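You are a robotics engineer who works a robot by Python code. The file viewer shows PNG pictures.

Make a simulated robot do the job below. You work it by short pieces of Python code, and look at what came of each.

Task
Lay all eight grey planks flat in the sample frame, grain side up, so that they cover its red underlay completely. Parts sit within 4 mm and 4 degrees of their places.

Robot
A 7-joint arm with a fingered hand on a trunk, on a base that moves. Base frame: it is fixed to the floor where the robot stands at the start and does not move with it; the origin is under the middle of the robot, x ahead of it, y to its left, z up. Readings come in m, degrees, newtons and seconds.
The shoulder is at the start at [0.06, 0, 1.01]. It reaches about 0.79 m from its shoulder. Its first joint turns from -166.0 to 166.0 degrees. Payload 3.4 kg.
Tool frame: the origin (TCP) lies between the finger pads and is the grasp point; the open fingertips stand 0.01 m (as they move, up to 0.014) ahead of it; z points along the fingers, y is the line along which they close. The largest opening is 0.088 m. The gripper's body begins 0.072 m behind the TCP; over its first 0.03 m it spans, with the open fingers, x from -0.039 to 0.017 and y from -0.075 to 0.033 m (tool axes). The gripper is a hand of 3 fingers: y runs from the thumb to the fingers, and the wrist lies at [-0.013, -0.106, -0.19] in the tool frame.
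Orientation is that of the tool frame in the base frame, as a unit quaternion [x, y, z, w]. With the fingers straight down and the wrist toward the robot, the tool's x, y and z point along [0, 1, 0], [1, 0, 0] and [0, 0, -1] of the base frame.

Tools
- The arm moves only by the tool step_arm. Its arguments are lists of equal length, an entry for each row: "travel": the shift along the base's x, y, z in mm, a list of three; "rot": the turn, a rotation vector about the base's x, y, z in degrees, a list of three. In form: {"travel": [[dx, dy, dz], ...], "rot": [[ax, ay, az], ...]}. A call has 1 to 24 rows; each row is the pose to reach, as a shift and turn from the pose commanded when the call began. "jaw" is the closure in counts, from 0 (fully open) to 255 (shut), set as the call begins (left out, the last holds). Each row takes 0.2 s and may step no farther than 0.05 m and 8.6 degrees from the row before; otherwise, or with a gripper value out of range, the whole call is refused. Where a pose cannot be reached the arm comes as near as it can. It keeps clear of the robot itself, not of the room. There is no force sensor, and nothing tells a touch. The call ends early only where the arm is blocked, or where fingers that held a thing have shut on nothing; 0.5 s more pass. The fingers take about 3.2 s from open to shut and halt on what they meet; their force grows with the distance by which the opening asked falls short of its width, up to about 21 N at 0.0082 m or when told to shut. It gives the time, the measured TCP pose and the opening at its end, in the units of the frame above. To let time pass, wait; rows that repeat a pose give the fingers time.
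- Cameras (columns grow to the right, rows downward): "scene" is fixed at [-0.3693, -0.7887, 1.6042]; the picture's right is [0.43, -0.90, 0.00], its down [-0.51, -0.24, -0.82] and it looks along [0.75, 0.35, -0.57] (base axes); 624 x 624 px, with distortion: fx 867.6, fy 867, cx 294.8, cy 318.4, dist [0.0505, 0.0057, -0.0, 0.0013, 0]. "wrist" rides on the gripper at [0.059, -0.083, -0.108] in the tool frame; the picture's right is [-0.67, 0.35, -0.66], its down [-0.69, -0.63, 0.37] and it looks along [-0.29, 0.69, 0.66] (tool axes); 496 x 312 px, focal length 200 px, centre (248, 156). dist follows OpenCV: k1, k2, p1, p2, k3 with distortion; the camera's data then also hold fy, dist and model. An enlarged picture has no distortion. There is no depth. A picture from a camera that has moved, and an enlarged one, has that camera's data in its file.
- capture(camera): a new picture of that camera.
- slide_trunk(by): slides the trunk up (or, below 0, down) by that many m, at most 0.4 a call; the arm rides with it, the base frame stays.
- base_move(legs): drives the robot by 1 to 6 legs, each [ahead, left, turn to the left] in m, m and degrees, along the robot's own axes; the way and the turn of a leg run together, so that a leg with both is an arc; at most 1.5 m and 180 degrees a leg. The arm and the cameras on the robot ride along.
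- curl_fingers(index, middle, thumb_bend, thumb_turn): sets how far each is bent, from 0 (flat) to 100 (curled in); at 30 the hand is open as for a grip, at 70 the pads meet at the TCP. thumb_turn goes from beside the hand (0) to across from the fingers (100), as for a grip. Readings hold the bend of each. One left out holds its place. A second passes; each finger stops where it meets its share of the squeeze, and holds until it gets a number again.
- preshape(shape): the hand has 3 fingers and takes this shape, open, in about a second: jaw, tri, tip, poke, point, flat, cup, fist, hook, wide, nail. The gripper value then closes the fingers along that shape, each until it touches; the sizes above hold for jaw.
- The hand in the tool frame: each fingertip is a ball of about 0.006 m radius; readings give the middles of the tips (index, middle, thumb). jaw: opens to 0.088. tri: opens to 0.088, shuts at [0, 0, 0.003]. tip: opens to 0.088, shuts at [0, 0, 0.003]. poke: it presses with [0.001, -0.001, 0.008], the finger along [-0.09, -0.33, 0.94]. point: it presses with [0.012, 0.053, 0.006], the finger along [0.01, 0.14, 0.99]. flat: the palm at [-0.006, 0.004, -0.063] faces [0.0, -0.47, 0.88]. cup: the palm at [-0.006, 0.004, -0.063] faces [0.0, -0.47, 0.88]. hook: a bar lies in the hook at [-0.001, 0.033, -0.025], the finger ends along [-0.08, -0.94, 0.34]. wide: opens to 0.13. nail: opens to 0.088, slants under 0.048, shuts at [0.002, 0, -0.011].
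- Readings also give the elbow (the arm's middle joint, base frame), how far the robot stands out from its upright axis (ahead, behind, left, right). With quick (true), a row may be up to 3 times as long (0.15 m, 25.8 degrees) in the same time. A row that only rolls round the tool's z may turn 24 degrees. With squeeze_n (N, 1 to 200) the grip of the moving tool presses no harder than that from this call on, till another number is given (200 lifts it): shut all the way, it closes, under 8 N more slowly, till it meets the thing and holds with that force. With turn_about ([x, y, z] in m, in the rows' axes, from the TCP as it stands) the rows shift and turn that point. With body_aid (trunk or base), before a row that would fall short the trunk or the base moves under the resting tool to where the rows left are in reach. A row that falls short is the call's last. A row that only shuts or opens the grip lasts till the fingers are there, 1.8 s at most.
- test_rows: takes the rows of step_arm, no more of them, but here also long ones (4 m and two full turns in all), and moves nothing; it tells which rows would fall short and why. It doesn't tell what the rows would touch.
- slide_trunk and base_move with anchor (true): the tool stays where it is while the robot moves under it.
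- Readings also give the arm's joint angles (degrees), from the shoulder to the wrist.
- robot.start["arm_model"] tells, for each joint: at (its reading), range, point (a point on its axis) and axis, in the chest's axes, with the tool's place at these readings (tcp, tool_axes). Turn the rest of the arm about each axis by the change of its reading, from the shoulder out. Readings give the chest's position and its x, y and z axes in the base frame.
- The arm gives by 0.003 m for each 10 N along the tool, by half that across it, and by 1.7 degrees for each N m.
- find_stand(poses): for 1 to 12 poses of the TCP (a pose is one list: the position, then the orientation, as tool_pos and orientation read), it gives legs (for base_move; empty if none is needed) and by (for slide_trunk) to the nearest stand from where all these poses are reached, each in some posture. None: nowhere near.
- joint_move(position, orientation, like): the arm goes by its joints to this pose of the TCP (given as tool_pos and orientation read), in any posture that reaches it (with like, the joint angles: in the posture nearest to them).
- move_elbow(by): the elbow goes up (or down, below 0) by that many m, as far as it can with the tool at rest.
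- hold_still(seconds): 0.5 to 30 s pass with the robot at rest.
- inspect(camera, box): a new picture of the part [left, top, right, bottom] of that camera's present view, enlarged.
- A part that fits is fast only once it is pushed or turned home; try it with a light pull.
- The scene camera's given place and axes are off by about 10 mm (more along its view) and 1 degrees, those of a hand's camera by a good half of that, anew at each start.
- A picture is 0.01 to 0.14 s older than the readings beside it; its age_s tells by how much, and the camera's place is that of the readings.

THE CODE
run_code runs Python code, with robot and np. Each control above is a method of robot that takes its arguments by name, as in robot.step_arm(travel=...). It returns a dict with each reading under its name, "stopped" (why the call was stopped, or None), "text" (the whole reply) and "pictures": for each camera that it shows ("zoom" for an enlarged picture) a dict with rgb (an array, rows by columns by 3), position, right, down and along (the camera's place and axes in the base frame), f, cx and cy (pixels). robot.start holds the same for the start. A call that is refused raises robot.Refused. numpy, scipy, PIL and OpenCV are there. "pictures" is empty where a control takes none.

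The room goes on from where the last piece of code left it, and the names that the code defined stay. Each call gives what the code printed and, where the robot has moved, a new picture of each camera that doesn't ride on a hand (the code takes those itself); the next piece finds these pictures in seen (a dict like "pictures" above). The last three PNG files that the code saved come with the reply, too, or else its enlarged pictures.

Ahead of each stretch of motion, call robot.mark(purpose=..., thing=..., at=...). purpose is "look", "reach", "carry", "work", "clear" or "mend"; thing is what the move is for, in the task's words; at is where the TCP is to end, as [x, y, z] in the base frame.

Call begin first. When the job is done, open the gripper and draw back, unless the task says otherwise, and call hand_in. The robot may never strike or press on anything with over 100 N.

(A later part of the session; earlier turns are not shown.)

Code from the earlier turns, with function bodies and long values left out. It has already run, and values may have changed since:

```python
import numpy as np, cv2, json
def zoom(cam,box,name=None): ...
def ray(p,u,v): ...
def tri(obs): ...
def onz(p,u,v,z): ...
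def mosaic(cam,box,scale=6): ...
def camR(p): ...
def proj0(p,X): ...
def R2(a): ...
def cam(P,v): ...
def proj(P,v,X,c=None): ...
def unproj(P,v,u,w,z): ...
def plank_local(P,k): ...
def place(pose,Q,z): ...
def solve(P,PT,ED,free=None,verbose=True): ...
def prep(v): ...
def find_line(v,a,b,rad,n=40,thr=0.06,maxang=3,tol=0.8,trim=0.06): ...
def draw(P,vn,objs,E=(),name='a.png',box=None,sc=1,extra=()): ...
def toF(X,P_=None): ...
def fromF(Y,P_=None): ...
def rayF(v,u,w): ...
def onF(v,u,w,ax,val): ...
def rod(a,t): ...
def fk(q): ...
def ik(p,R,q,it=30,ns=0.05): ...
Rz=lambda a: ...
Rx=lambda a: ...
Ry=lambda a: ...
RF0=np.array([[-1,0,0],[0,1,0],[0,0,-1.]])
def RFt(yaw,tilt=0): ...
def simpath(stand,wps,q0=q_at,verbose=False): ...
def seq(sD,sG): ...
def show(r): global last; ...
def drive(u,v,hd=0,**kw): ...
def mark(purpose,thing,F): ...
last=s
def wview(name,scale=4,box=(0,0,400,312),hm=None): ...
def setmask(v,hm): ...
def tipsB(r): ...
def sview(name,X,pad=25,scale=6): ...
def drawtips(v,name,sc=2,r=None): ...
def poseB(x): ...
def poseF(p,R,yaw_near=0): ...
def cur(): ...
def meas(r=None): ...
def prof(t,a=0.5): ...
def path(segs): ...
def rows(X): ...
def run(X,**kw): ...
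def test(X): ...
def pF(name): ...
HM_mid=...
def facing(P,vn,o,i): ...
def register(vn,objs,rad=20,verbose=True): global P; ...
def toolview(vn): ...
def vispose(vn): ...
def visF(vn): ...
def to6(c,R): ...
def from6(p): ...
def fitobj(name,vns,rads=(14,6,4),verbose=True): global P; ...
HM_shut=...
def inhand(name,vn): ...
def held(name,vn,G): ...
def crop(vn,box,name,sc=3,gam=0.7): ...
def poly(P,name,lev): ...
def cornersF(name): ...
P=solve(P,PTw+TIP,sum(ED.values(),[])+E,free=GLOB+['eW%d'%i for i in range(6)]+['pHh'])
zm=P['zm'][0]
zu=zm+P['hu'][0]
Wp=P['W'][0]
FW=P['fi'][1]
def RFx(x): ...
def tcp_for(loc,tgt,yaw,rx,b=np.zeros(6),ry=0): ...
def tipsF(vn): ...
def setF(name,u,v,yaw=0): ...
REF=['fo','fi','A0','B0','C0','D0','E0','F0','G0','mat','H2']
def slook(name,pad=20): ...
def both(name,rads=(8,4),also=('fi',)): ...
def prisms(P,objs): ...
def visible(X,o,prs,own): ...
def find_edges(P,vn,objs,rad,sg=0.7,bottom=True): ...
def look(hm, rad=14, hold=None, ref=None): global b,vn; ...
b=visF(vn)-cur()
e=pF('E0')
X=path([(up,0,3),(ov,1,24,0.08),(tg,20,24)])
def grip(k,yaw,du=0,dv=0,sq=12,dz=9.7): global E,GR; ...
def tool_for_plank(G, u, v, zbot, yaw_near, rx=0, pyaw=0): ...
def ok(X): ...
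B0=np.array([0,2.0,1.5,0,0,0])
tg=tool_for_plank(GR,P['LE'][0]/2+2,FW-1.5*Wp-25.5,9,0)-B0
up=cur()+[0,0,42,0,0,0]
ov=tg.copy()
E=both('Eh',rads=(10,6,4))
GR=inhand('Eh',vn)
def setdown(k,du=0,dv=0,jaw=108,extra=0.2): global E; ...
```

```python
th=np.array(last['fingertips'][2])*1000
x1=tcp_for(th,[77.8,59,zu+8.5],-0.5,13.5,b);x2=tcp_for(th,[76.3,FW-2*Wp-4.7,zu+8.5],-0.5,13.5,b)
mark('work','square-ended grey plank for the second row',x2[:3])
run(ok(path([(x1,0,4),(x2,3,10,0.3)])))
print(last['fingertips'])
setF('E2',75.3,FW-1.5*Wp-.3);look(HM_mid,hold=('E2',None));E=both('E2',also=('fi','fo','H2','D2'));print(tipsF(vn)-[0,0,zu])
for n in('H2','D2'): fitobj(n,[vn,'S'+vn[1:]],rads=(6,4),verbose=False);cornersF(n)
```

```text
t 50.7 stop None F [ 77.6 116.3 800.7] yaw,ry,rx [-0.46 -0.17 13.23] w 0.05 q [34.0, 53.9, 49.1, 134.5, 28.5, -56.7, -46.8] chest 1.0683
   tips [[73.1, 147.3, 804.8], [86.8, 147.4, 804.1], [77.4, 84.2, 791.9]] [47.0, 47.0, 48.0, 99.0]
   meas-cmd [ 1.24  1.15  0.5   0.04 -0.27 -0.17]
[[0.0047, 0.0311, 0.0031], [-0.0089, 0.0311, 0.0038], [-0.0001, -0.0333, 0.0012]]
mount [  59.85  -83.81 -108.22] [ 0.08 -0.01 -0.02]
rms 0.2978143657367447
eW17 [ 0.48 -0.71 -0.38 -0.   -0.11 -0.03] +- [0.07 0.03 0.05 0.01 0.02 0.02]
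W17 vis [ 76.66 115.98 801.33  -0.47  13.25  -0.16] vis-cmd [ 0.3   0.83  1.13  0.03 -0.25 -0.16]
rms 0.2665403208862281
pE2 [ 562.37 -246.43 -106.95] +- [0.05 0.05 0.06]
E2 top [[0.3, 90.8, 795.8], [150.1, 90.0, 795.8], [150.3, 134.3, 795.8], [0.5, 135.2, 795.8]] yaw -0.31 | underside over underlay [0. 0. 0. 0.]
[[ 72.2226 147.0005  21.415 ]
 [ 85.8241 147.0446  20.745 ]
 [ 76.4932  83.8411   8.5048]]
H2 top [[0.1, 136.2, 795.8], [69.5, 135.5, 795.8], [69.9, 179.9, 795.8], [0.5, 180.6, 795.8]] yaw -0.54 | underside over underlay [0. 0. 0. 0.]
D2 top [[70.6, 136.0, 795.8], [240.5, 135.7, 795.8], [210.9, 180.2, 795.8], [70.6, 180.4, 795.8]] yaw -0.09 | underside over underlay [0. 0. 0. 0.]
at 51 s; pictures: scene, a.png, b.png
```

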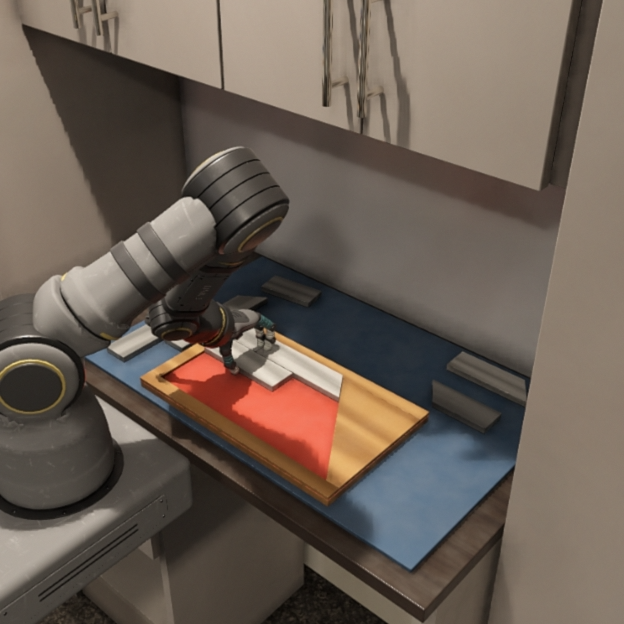

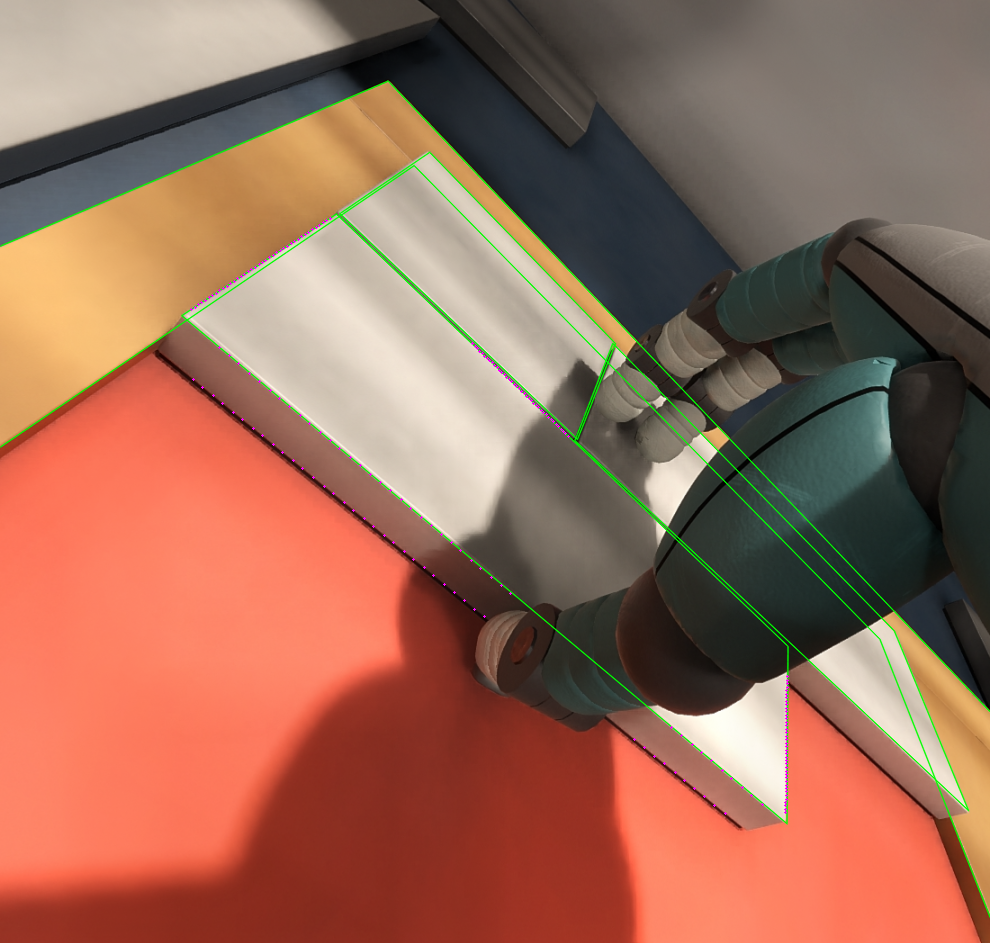

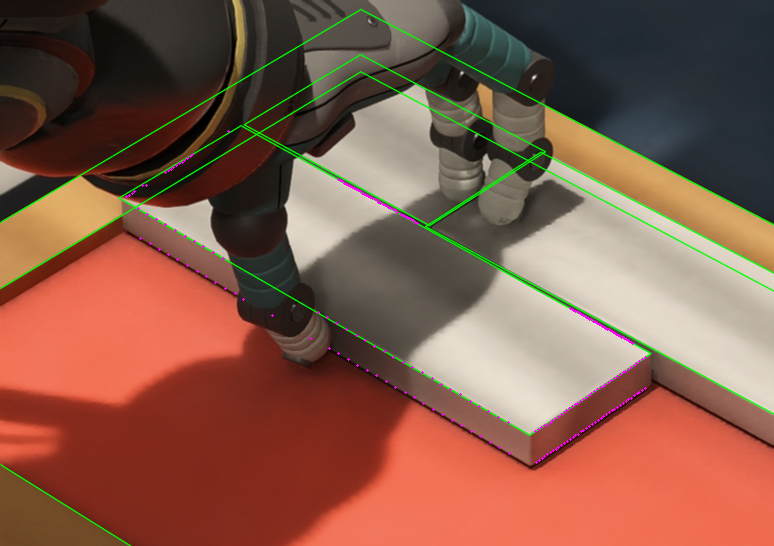

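```python
run(path([(cur()+[0,2.6,0,0,0,0],0,2)]))
look(HM_mid,hold=('E2',None));E=both('E2',rads=(12,6,4),also=('fi','fo','H2','D2'));print(tipsF(vn)-[0,0,zu])
REF.append('E2')
g=pF('G0');print(g)
tg=np.array([g[0],g[1],zm+27,g[2]-180,0,0])-B0
mark('reach','shortest slant-ended grey plank',[g[0],g[1],zm+9.7])
x0=cur();up=x0+[0,-4,22,0,0,0];ov=tg.copy();ov[2]=up[2]-6
run(ok(path([(up,0,3),(ov,2,14,0.35),(tg,12,15)])),jaw=92)
look(HM_mid);print(tipsF(vn)-[0,0,zm])
for sg in(1,-1):
    print(sg);test(path([(cur()+[0,0,25,0,0,0],0,4),([205,90,zu+18,180*sg],0,24,0.1)]))
```

```text
t 51.7 stop None F [ 76.8 118.7 801.4] yaw,ry,rx [-0.46 -0.1  13.14] w 0.0538 q [33.9, 53.8, 49.1, 133.9, 28.8, -56.1, -47.2] chest 1.0683
   tips [[72.3, 149.7, 805.5], [85.9, 149.7, 804.8], [76.3, 85.7, 790.2]] [47.0, 47.0, 44.0, 99.0]
   meas-cmd [ 0.43  0.92  1.2   0.04 -0.36 -0.1 ]
mount [  59.53  -84.42 -107.91] [ 0.07 -0.01 -0.03]
rms 0.23514849850843775
eW18 [ 1.11 -1.23 -0.12 -0.04 -0.08 -0.02] +- [0.07 0.03 0.05 0.01 0.02 0.02]
W18 vis [ 76.46 118.61 801.88  -0.45  13.17  -0.13] vis-cmd [ 0.1   0.85  1.68  0.05 -0.33 -0.13]
rms 0.31921257425531757
pE2 [ 563.5  -246.6  -106.65] +- [0.06 0.05 0.08]
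E2 top [[0.3, 91.5, 795.8], [150.0, 91.5, 795.8], [150.0, 135.9, 795.8], [0.3, 135.9, 795.8]] yaw -0.01 | underside over underlay [0. 0. 0. 0.]
[[ 72.0116 149.631   21.9157]
 [ 85.6128 149.6794  21.2408]
 [ 75.9971  85.6917   6.6606]]
[375.9161 253.6999 179.9058]
t 55.2 stop None F [377.5 254.7 799.9] yaw,ry,rx [-0.03  0.07 -0.09] w 0.0546 q [34.9, 58.0, 12.2, 77.0, 31.0, 15.4, -59.0] chest 1.0687
   tips [[372.7, 288.4, 796.7], [386.8, 289.1, 796.9], [377.2, 220.5, 798.4]] [45.0, 44.0, 46.0, 99.0]
   meas-cmd [ 1.61  2.98  0.63  0.06 -0.09  0.07]
mount [  58.34  -83.27 -107.5 ] [ 0.02 -0.04  0.03]
rms 0.20092551802899788
eW19 [ 0.6   0.16 -0.18  0.12  0.14 -0.09] +- [0.08 0.06 0.14 0.08 0.06 0.03]
W19 vis [377.39 255.08 800.33  -0.15  -0.28   0.1 ] vis-cmd [ 1.47  3.38  1.06 -0.06 -0.28  0.1 ]
[[372.6693 288.7783  23.2025]
 [386.7716 289.4425  23.4735]
 [376.9931 220.8753  25.1273]]
1
every row is in reach
fingertips at the last pose, as now bent (base frame): [[0.471, -0.36, 0.8], [0.475, -0.347, 0.8], [0.538, -0.375, 0.801]]
-1
every row is in reach
fingertips at the last pose, as now bent (base frame): [[0.471, -0.36, 0.8], [0.475, -0.347, 0.8], [0.538, -0.375, 0.801]]
at 55 s; pictures: scene, a.png, b.png
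```

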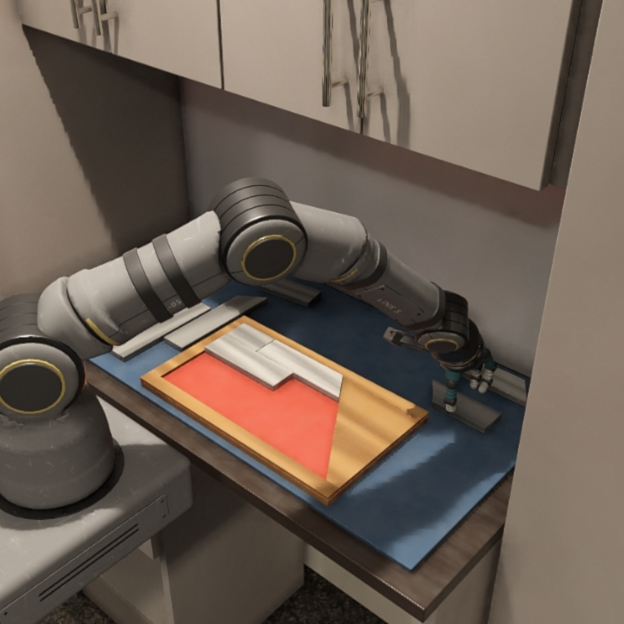

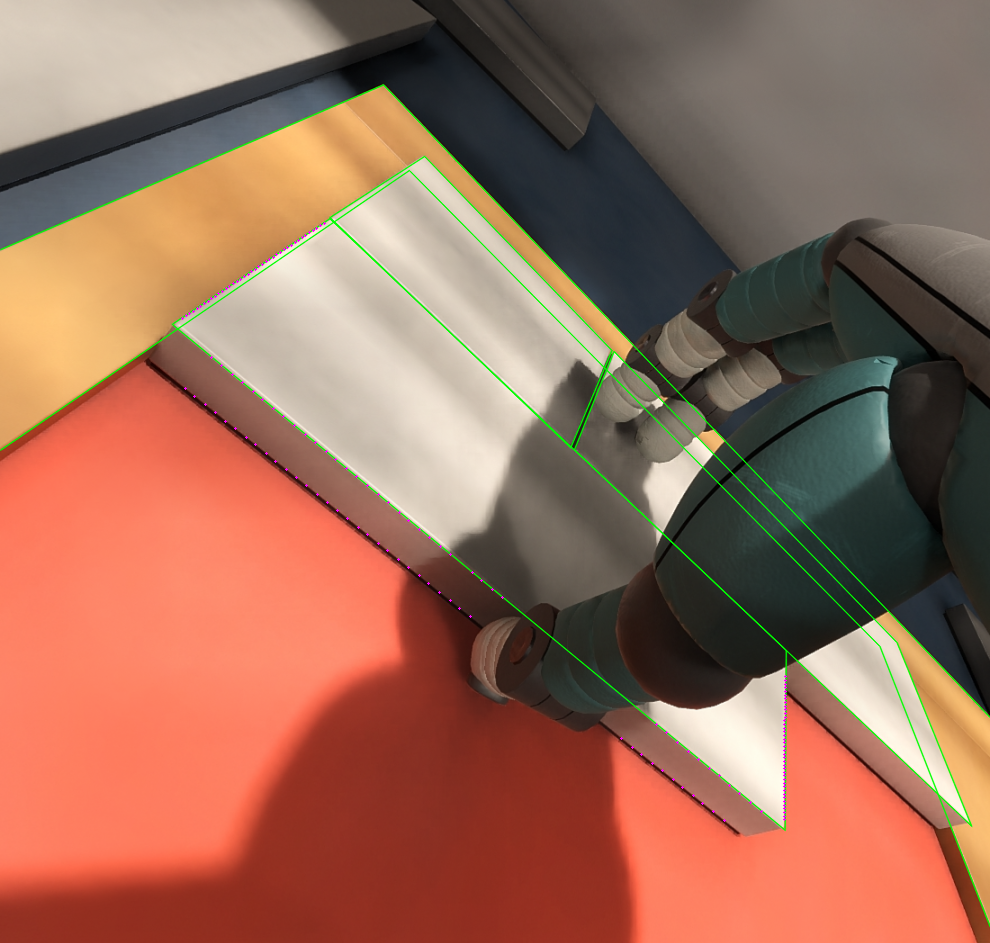

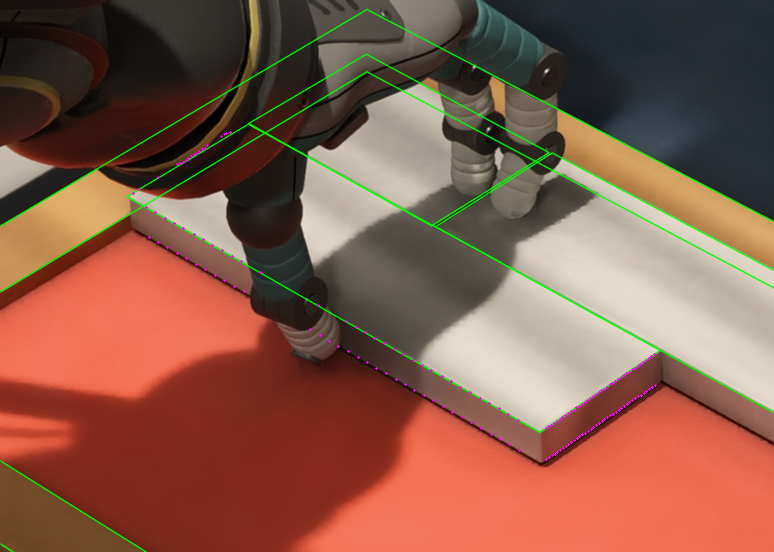

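```python
grip('G',g[2]-180)
c=pF('C0')
for sg in(1,-1):
    tg=tool_for_plank(GR,150.1+3.5+P['LG'][0]/2,136-Wp/2-22,11,180*sg)-B0
    up=cur()+[0,0,42,0,0,0];ov=tg.copy();ov[2]=up[2]
    print(sg,tg);test(np.array([up,(up+ov)/2,ov,tg-[0,0,11,0,0,0],tg+[0,25,-4,0,14,0],tg+[0,25,20,0,14,0],[90,220,820,90*sg,7,0],[c[0],c[1],820,c[2],0,0],[c[0],c[1],782,c[2],0,0]]))
```

```text
t 56.6 stop None F [375.2 252.8 782.5] yaw,ry,rx [-0.19 -0.02 -0.16] w 0.0546 q [36.0, 60.3, 13.9, 76.9, 30.9, 13.3, -60.6] chest 1.0687
   tips [[370.5, 286.5, 779.2], [384.6, 287.2, 779.5], [374.7, 218.6, 781.0]] [45.0, 44.0, 46.0, 99.0]
   meas-cmd [ 0.72  2.5   0.08 -0.16 -0.16 -0.02]
t 58.0 stop None F [375.1 252.7 782.2] yaw,ry,rx [-0.19 -0.02 -0.16] w 0.0397 q [36.0, 60.3, 13.9, 77.0, 30.9, 13.3, -60.6] chest 1.0687
   tips [[370.1, 279.0, 779.1], [384.4, 278.6, 778.8], [374.5, 226.9, 780.3]] [52.0, 52.0, 52.0, 100.0]
   meas-cmd [ 0.65  2.38 -0.22 -0.16 -0.16 -0.02]
[[0.0051, 0.0263, 0.003], [-0.0092, 0.0259, 0.0033], [0.0005, -0.0258, 0.002]]
mount [  57.97  -82.73 -107.09] [-0.02 -0.03 -0.09]
rms 0.19198155814637996
eW20 [-0.83 -0.22  0.96  0.17 -0.06 -0.09] +- [0.17 0.12 0.21 0.09 0.08 0.05]
W20 vis [375.91 252.56 783.42  -0.19  -0.13   0.12] vis-cmd [ 1.46  2.24  1.   -0.16 -0.13  0.12]
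rms 0.16939213947761855
pGg [ 610.31 -574.86   72.47  778.9    -0.22    0.43] +- [0.13 0.09 0.16 0.15 0.19 0.21]
Gg top [[428.8, 273.9, 784.3], [309.4, 275.8, 783.4], [338.5, 230.9, 783.5], [428.1, 229.5, 784.1]] yaw -0.9 | underside over underlay [-11.5 -12.4 -12.4 -11.7]
in hand [-0.35 -0.01  4.52] [179.3   -0.55   0.35]
1 [206.2021  89.793  804.912  180.7042   0.       0.    ]
every row is in reach
fingertips at the last pose, as now bent (base frame): [[0.823, -0.21, 0.78], [0.821, -0.224, 0.78], [0.771, -0.208, 0.781]]
-1 [ 206.2021   89.793   804.912  -179.2958    0.        0.    ]
every row is in reach
fingertips at the last pose, as now bent (base frame): [[0.823, -0.21, 0.78], [0.821, -0.224, 0.78], [0.771, -0.208, 0.781]]
at 58 s; pictures: scene, a.png, b.png
```

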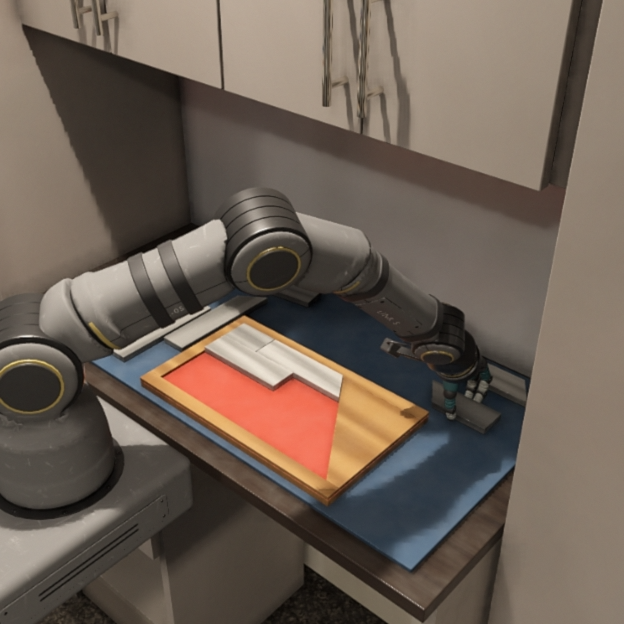

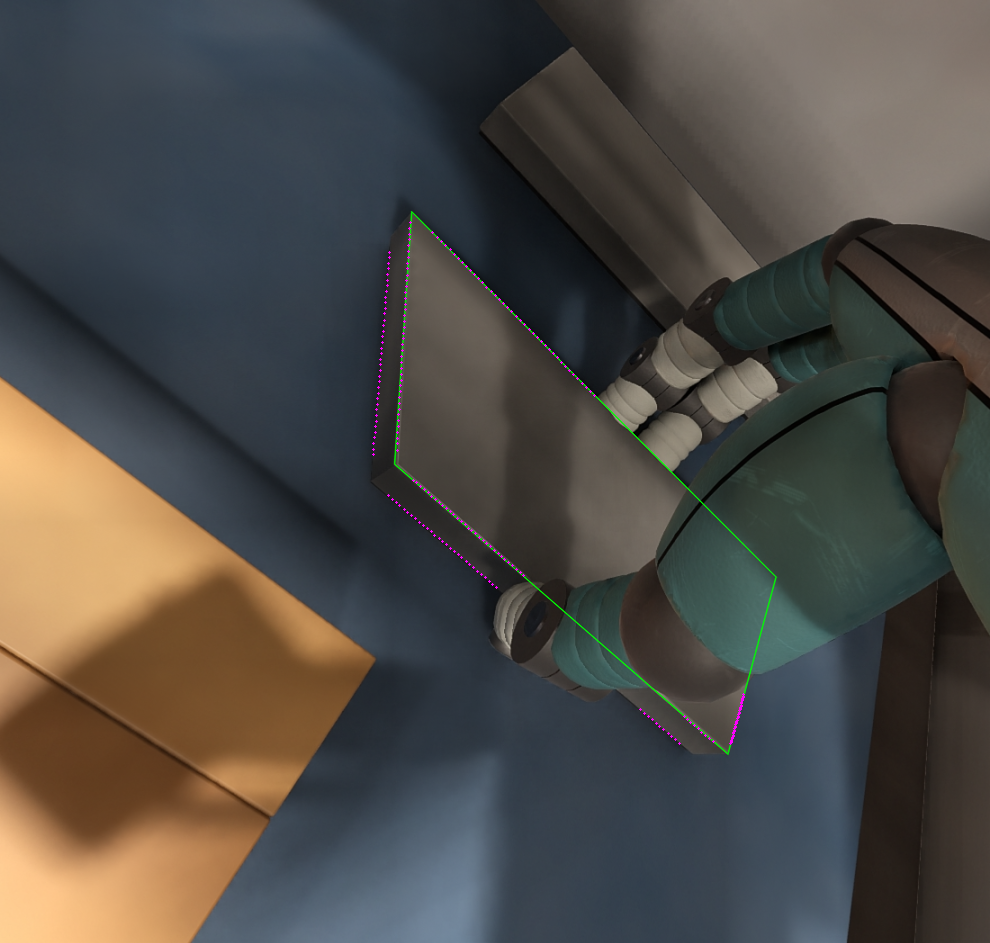

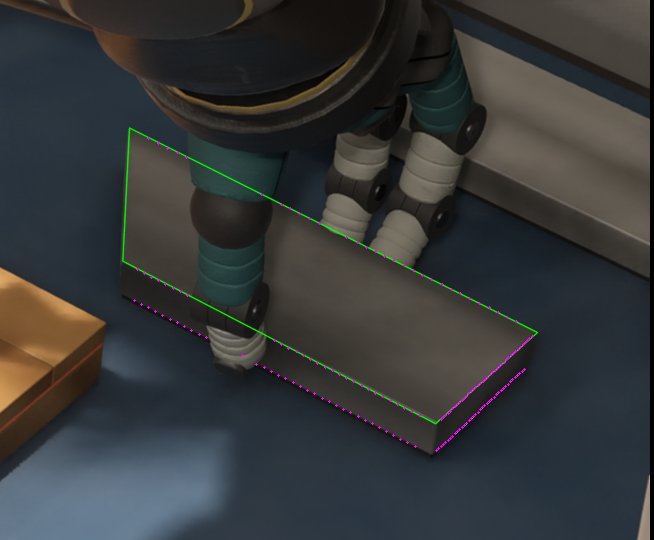

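```python
tg=tool_for_plank(GR,150.1+3+P['LG'][0]/2,136-Wp/2-22,12,180)-B0
mark('carry','shortest slant-ended grey plank',tg[:3]-[0,0,12])
up=cur()+[0,0,42,0,0,0]
run(path([(up,0,4)]))
ov=tg.copy();ov[2]=up[2]
assert last['width']>0.035
run(ok(path([(ov,0,24,0.115),(tg,20,24)])))
print(toF(np.array(last['elbow'])*1000),last['fingertips'])
look(HM_shut,rad=16,hold=('Gh',GR));E=both('Gh',rads=(12,7,4),also=('fi','E2','D2'));GR=inhand('Gh',vn)
```

```text
t 59.4 stop None F [375.5 250.2 825.9] yaw,ry,rx [-0.19 -0.09 -0.07] w 0.0394 q [34.4, 53.4, 11.3, 79.8, 30.5, 17.0, -57.0] chest 1.0687
   tips [[370.5, 276.5, 822.9], [384.8, 276.1, 822.6], [374.9, 224.4, 823.9]] [52.0, 52.0, 52.0, 100.0]
   meas-cmd [ 1.08 -0.1   1.48 -0.16 -0.07 -0.09]
t 64.7 stop None F [205.3  93.1 806.6] yaw,ry,rx [-179.05   -0.14    0.18] w 0.0385 q [24.2, 61.2, 32.9, 78.4, -26.9, 86.9, -166.1] chest 1.0685
   tips [[210.7, 67.2, 804.4], [196.5, 67.1, 803.2], [205.4, 118.9, 804.7]] [52.0, 52.0, 53.0, 100.0]
   meas-cmd [-0.42  3.3   0.69  0.25  0.18 -0.14]
[ 256.9775  -54.3809 1172.1   ] [[0.005, 0.026, 0.0021], [-0.0092, 0.0259, 0.0033], [0.0005, -0.0258, 0.002]]
mount [  59.48  -82.41 -108.19] [ 0.04 -0.04  0.11]
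rms 0.35956301361190346
eW21 [-1.11  0.58 -0.39  0.11 -0.31 -0.08] +- [0.06 0.04 0.06 0.02 0.05 0.04]
W21 vis [205.9   91.26 807.49 180.77   0.49   0.1 ] vis-cmd [0.2  1.46 1.58 0.06 0.49 0.1 ]
rms 0.4085475252327552
pGh [ 505.51 -365.31 -105.25  803.33    1.11   -0.05] +- [0.06 0.07 0.09 0.06 0.18 0.09]
Gh top [[153.8, 68.6, 807.8], [273.1, 71.5, 807.9], [242.3, 115.1, 808.7], [152.7, 112.9, 808.6]] yaw 1.39 | underside over underlay [12.  12.1 12.9 12.8]
in hand [-0.4  -0.83  4.17] [-179.37    0.13   -0.62]
at 65 s; pictures: scene, a.png, b.png
```

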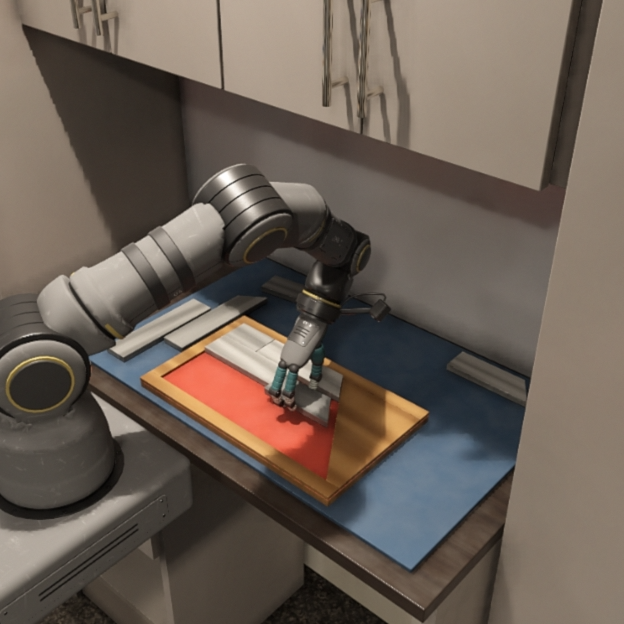

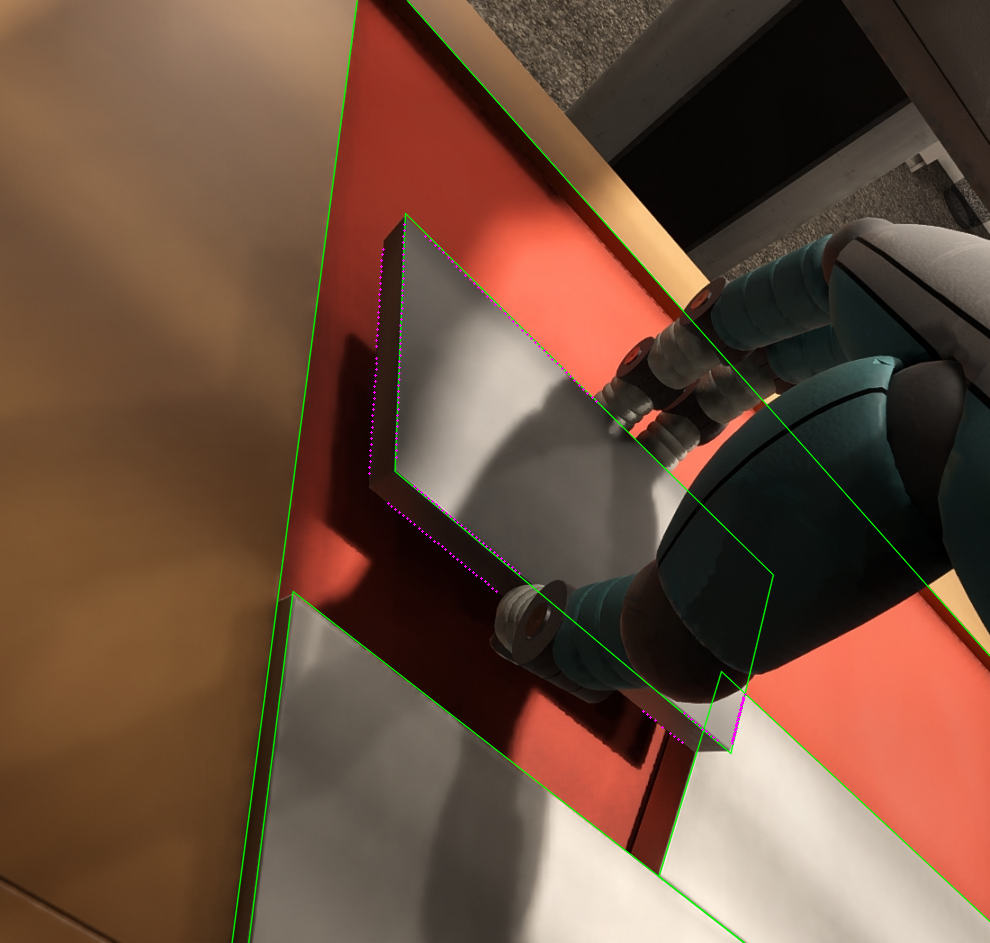

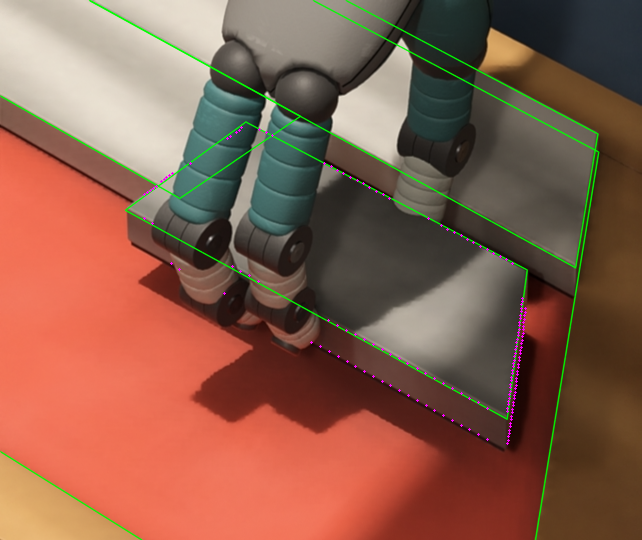

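```python
setdown('G',du=-1.0)
```

```text
t 66.0 stop None F [206.1  92.1 795. ] yaw,ry,rx [179.39   0.02   0.16] w 0.0385 q [23.9, 63.1, 32.3, 77.5, -26.8, 85.8, -165.2] chest 1.0685
   tips [[210.8, 66.0, 792.8], [196.8, 67.5, 792.1], [207.1, 118.8, 792.9]] [52.0, 52.0, 53.0, 100.0]
   meas-cmd [1.41 2.29 1.72 0.08 0.16 0.02]
t 67.2 stop None F [206.   92.2 794.9] yaw,ry,rx [179.39   0.02   0.16] w 0.0507 q [23.9, 63.1, 32.3, 77.5, -26.8, 85.8, -165.2] chest 1.0685
   tips [[210.5, 61.5, 790.6], [196.5, 60.8, 790.3], [207.3, 124.2, 792.7]] [47.0, 47.0, 47.0, 99.0]
   meas-cmd [1.28 2.36 1.62 0.08 0.16 0.02]
[[0.0048, 0.0306, 0.0042], [-0.0091, 0.0315, 0.0045], [0.001, -0.0321, 0.0023]]
mount [  58.96  -83.43 -106.69] [-0.03 -0.   -0.14]
rms 0.3845549826808381
eW22 [-0.66  1.16  0.05 -0.05 -0.24 -0.15] +- [0.06 0.04 0.05 0.02 0.05 0.04]
W22 vis [205.83  91.21 794.78 179.38   0.38   0.04] vis-cmd [1.13 1.42 1.51 0.07 0.38 0.04]
rms 0.5749726229761212
pG1 [ 505.21 -366.2  -108.64] +- [0.06 0.06 0.09]
G1 top [[153.4, 71.7, 795.8], [272.7, 67.6, 795.8], [244.6, 113.0, 795.8], [155.0, 116.1, 795.8]] yaw -2.0 | underside over underlay [0. 0. 0. 0.]
[[210.2965  60.5919   6.3523]
 [196.3875  59.8433   6.0571]
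 [207.172  123.3152   8.6692]]
at 67 s; pictures: scene, a.png, b.png
```

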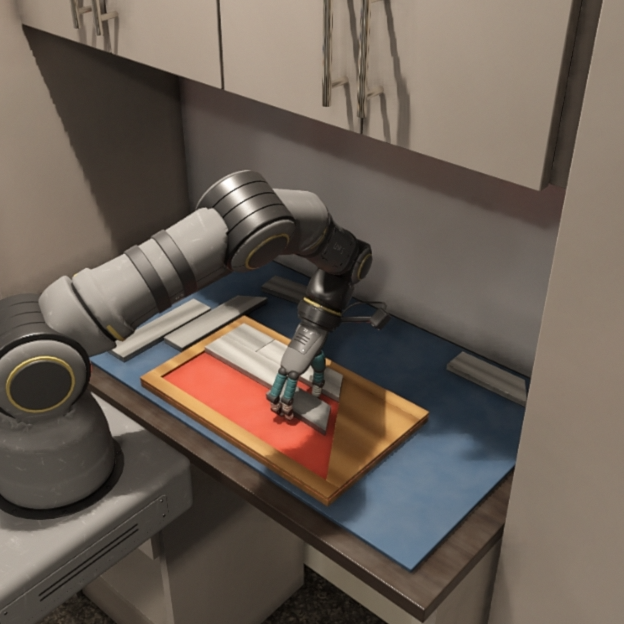

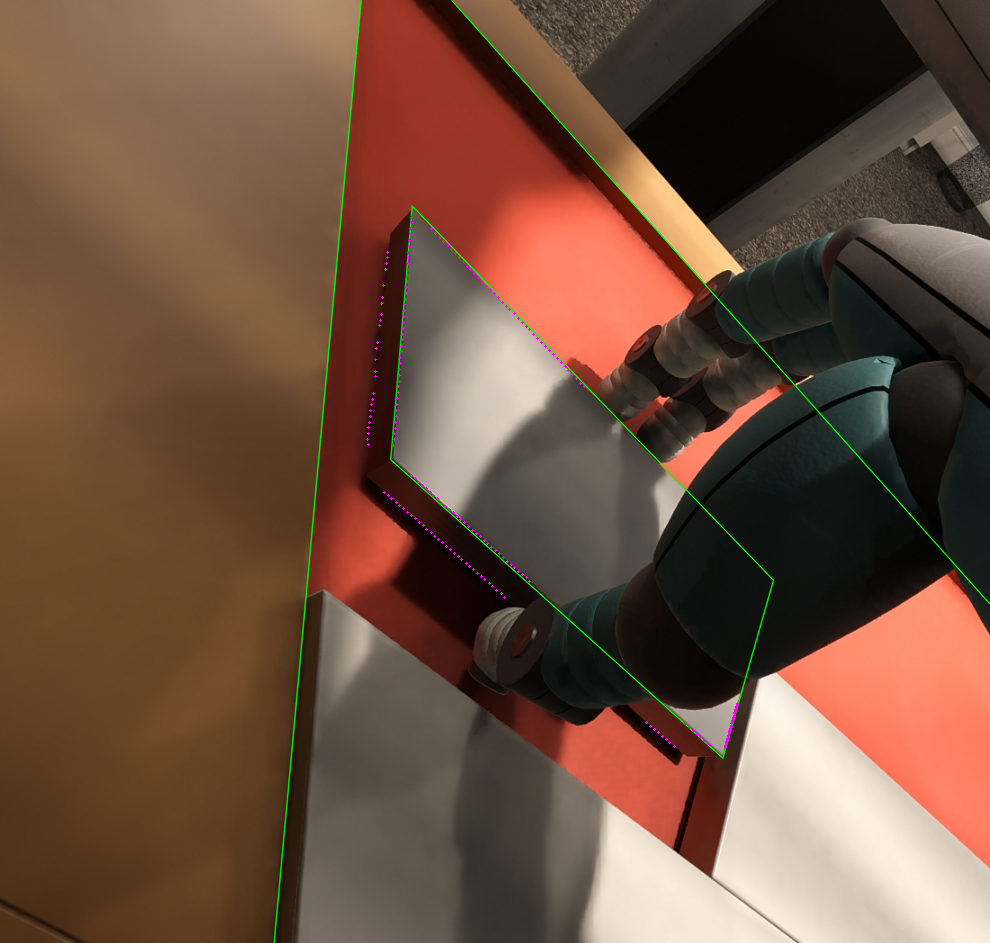

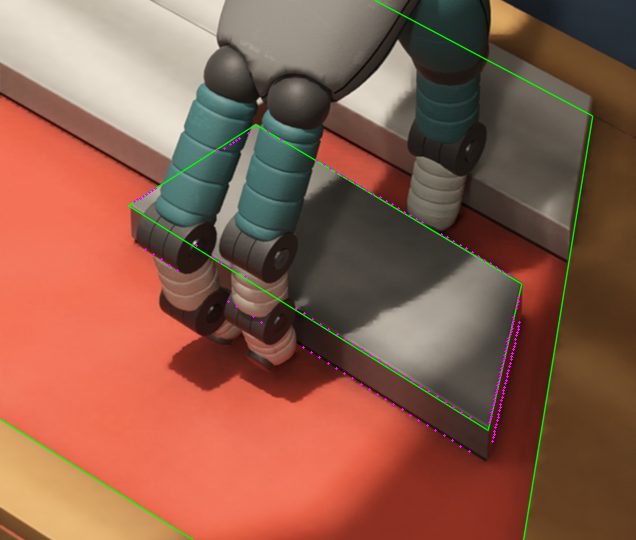

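```python
fm=np.array([-2.1,31.2,3.3]);th=np.array([0,-32.3,2.4])
x1=tcp_for(fm,[209.8,61.5,zu+8.5],180,13,b);x2=tcp_for(fm,[206.0,87.2,zu+8.5],180,13,b)
mark('work','shortest slant-ended grey plank',x2[:3])
run(ok(path([(x1,0,4),(x2,3,10,0.3)])))
print(last['fingertips'])
setF('G2',202.9,113.7);look(HM_mid,hold=('G2',None));E=both('G2',rads=(10,6,4),also=('fi','E2','D2'));print(tipsF(vn)-[0,0,zu])
```

```text
t 69.6 stop None F [209.2 116.4 801.5] yaw,ry,rx [179.94  -0.01  12.89] w 0.0513 q [27.0, 56.0, 33.8, 86.0, -29.1, 72.6, -164.3] chest 1.0685
   tips [[213.8, 85.4, 791.3], [200.2, 85.5, 790.1], [210.2, 148.2, 806.4]] [46.0, 46.0, 47.0, 99.0]
   meas-cmd [ 2.21  0.95  0.25 -0.06 -0.11 -0.01]
[[0.0047, 0.0325, 0.003], [-0.0089, 0.0327, 0.0042], [0.001, -0.0321, 0.0023]]
mount [  57.48  -84.93 -108.49] [ 0.08 -0.01 -0.1 ]
rms 0.48140261172896326
eW23 [-1.28  1.08 -0.73 -0.06 -0.    0.1 ] +- [0.05 0.05 0.05 0.02 0.04 0.02]
W23 vis [207.72 116.25 802.62 180.15  12.99  -0.03] vis-cmd [ 0.74  0.81  1.37  0.15 -0.01 -0.03]
rms 0.5501400360975838
pG2 [ 526.81 -368.95 -106.14] +- [0.12 0.09 0.15]
G2 top [[150.8, 90.9, 795.8], [270.2, 92.0, 795.8], [240.1, 136.1, 795.8], [150.4, 135.3, 795.8]] yaw 0.5 | underside over underlay [0. 0. 0. 0.]
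[[212.5038  85.268    8.371 ]
 [198.905   85.31     7.1412]
 [208.6353 148.0492  23.5661]]
at 70 s; pictures: scene, a.png, b.png
```

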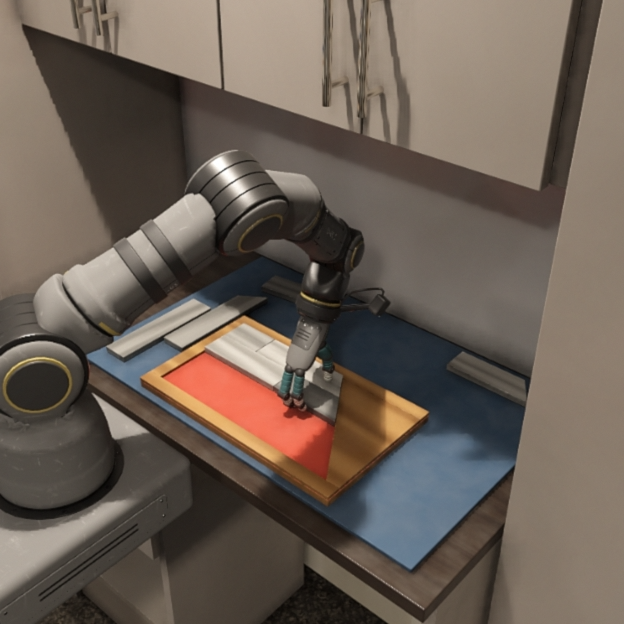

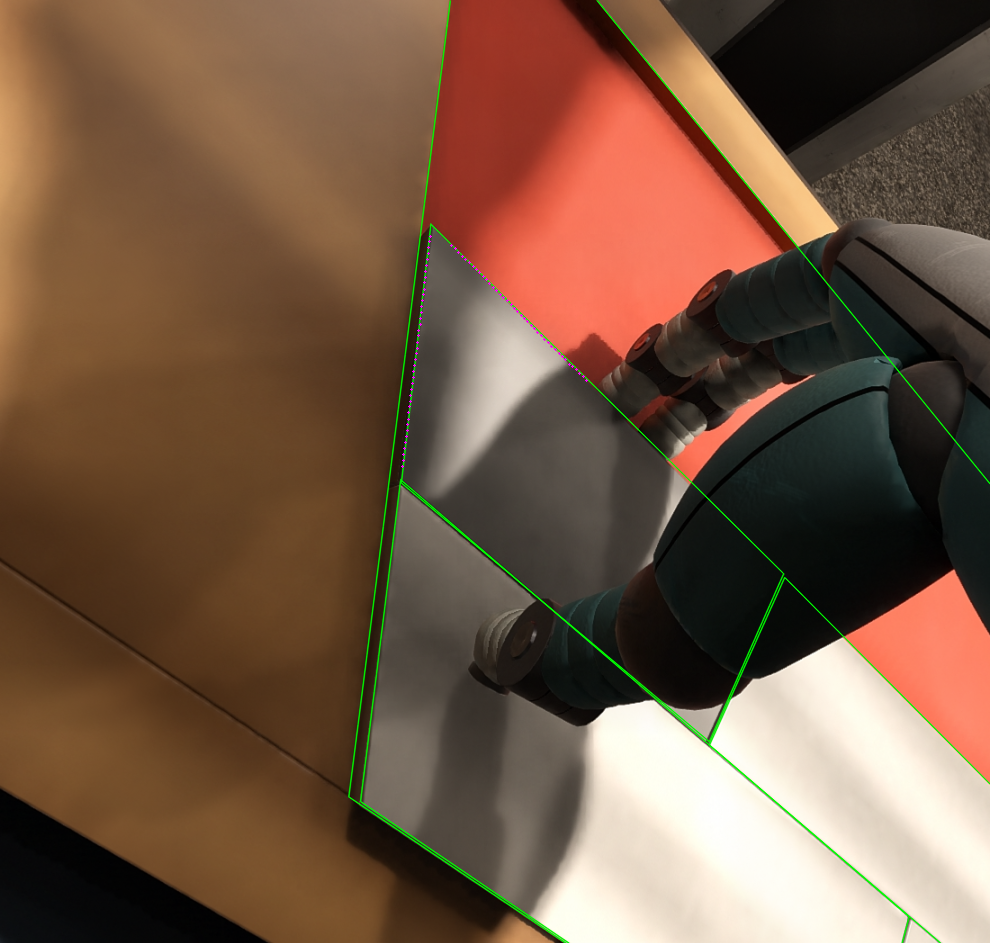

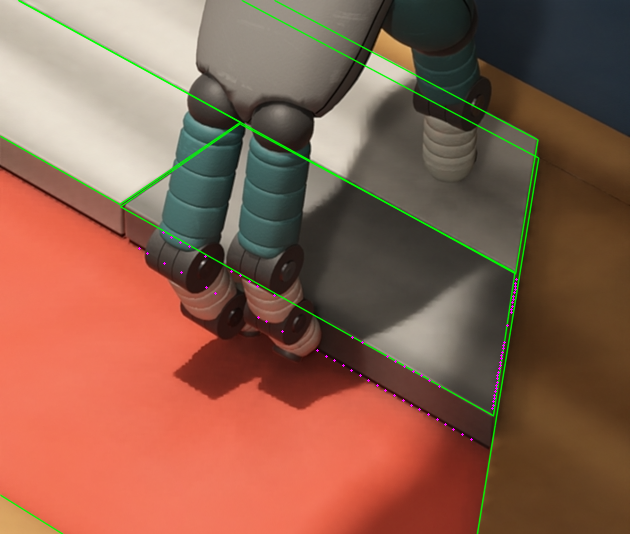

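```python
REF.append('G2');c=pF('C0');print(c)
tg=np.array([c[0],c[1],zm+27,c[2],0,0])-B0-[0,0.8,0,0,0,0]
mark('reach','square-ended grey plank for the third row',[c[0],c[1],zm+9.7])
x0=cur();up=x0+[0,-4,23,0,0,0];ov=tg.copy();ov[2]=up[2]-4
run(ok(path([(up,0,3),(ov,1,24,0.11),(tg,20,24)])),jaw=92)
look(HM_mid);print(tipsF(vn)-[0,0,zm])
assert np.abs(b[:3]-[0,2.2,1.5]).max()<3
grip('C',c[2])
tg=tool_for_plank(GR,P['LC'][0]/2+1.8,91.5-Wp/2-25.5,9,0)-B0
up=cur()+[0,0,42,0,0,0];ov=tg.copy();ov[2]=up[2]-3
test(np.array([up,ov,tg-[0,0,9,0,0,0],tcp_for(th,[52,14,zu+8.5],0,13.5,B0),tcp_for(th,[51,43,zu+8.5],0,13.5,B0)]))
```

```text
[-26.1559 324.9192   8.8098]
t 75.5 stop None F [-25.1 322.9 798.8] yaw,ry,rx [ 8.77  0.22 -0.13] w 0.0576 q [-29.5, 70.4, -22.0, 55.5, 26.4, 21.1, -2.1] chest 1.0698
   tips [[-35.6, 356.1, 795.0], [-21.5, 359.4, 794.4], [-19.8, 287.7, 796.6]] [44.0, 44.0, 44.0, 99.0]
   meas-cmd [ 1.11  0.74 -0.47 -0.04 -0.13  0.22]
mount [  58.15  -82.25 -106.82] [-0.01  0.01 -0.06]
rms 0.3335449726598876
eW24 [ 0.58  0.88  0.92 -0.19  0.03 -0.03] +- [0.07 0.07 0.08 0.04 0.08 0.04]
W24 vis [-26.08 324.2  799.64   8.81  -0.1    0.04] vis-cmd [ 0.07  2.08  0.37 -0.   -0.1   0.04]
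[[-36.604  357.4701  22.0185]
 [-22.5426 360.7613  21.5027]
 [-20.8443 289.0793  23.6275]]
t 76.9 stop None F [-23.6 323.7 783.3] yaw,ry,rx [ 8.77  0.22 -0.13] w 0.0576 q [-28.8, 72.8, -21.5, 53.8, 26.5, 20.2, -2.1] chest 1.0698
   tips [[-34.1, 357.0, 779.5], [-20.1, 360.3, 778.9], [-18.4, 288.6, 781.1]] [44.0, 44.0, 44.0, 99.0]
   meas-cmd [ 2.6   0.86  0.19 -0.04 -0.13  0.22]
t 78.7 stop None F [-23.6 323.7 783. ] yaw,ry,rx [ 8.77  0.22 -0.13] w 0.0391 q [-28.8, 72.9, -21.5, 53.8, 26.5, 20.2, -2.1] chest 1.0698
   tips [[-32.5, 346.9, 780.3], [-16.3, 349.5, 779.8], [-20.2, 297.1, 781.2]] [53.0, 53.0, 51.0, 100.0]
   meas-cmd [ 2.6   0.86 -0.11 -0.04 -0.13  0.22]
[[0.0052, 0.0243, 0.0027], [-0.0112, 0.0244, 0.0031], [0.0007, -0.0268, 0.0018]]
mount [  59.27  -83.01 -107.91] [-0.02  0.01 -0.11]
rms 0.1388398030213766
eW25 [ 1.42 -0.7  -0.2  -0.12  0.09  0.  ] +- [0.08 0.07 0.11 0.04 0.08 0.05]
W25 vis [-24.43 325.43 783.84   8.88  -0.17   0.09] vis-cmd [ 1.8   2.59  0.73  0.07 -0.17  0.09]
rms 0.3420258933663679
pCg [ 794.13 -209.64  -99.02  778.68   -0.89   -0.36] +- [0.1  0.08 0.16 0.09 0.17 0.13]
Cg top [[-72.9, 295.5, 783.6], [26.1, 308.8, 784.3], [20.2, 352.8, 783.6], [-78.8, 339.5, 782.9]] yaw 7.62 | underside over underlay [-12.2 -11.6 -12.2 -12.9]
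in hand [ 2.05 -1.03  5.16] [-1.26 -0.46 -0.74]
every row is in reach
fingertips at the last pose, as now bent (base frame): [[0.556, -0.215, 0.804], [0.553, -0.229, 0.804], [0.507, -0.205, 0.793]]
at 79 s; pictures: scene, a.png, b.png
```

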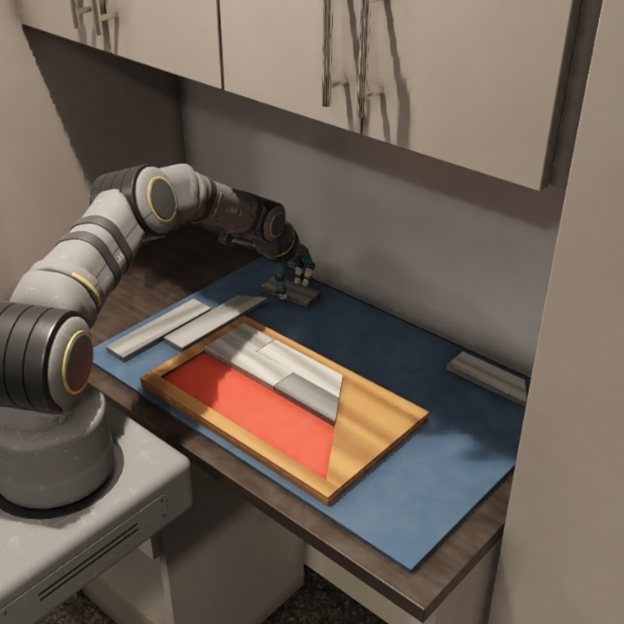

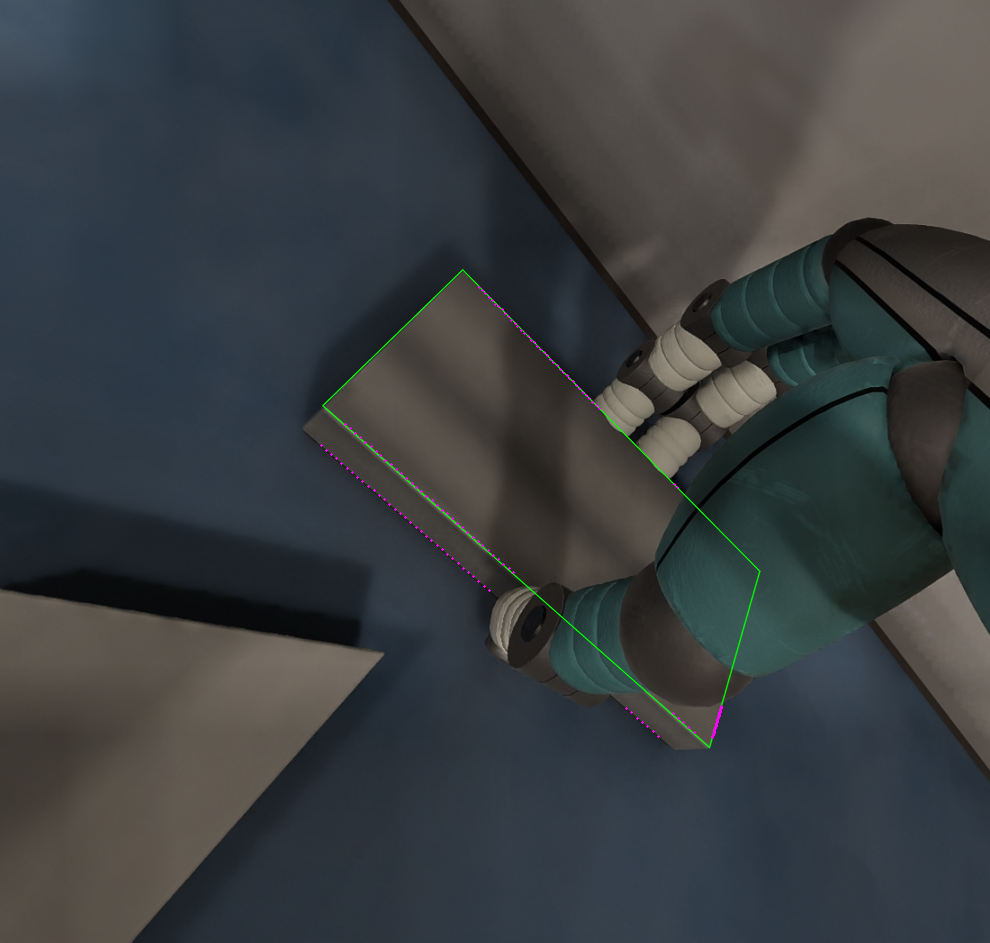

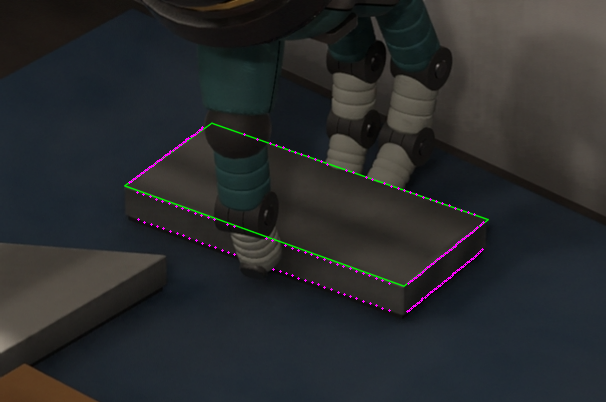

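```python
mark('carry','square-ended grey plank for the third row',tg[:3]-[0,0,9])
run(ok(path([(up,0,4),(ov,2,13,0.4),(tg,11,15)])))
look(HM_shut,hold=('Ch',GR));E=both('Ch',rads=(10,6,4),also=('fi','E2'));GR=inhand('Ch',vn)
```

```text
t 82.8 stop None F [ 54.3  43.4 804.6] yaw,ry,rx [ 1.11  0.07 -0.09] w 0.0389 q [-37.3, 26.2, -12.0, 141.6, 27.6, -23.2, -1.9] chest 1.0699
   tips [[48.6, 67.6, 801.9], [64.6, 67.0, 800.9], [54.1, 16.6, 802.8]] [53.0, 53.0, 52.0, 100.0]
   meas-cmd [ 0.56  0.5   1.04 -0.15 -0.09  0.07]
mount [  58.96  -82.42 -107.5 ] [ 0.08 -0.12 -0.01]
rms 0.26850049281041116
eW26 [ 0.97 -0.17 -0.52 -0.03 -0.1   0.08] +- [0.04 0.04 0.06 0.02 0.02 0.02]
W26 vis [ 53.83  44.99 804.69   1.2   -0.06  -0.06] vis-cmd [ 0.09  2.11  1.13 -0.06 -0.06 -0.06]
rms 0.12523068210260188
pCh [ 502.8  -204.15 -106.5   799.8    -0.34   -0.68] +- [0.08 0.07 0.12 0.08 0.16 0.11]
Ch top [[1.9, 21.1, 804.3], [101.8, 21.3, 805.4], [101.6, 65.7, 805.2], [1.8, 65.5, 804.0]] yaw 0.14 | underside over underlay [8.4 9.6 9.4 8.2]
in hand [ 2.02 -1.57  4.89] [-1.06 -0.61 -0.29]
at 83 s; pictures: scene, a.png, b.png
```

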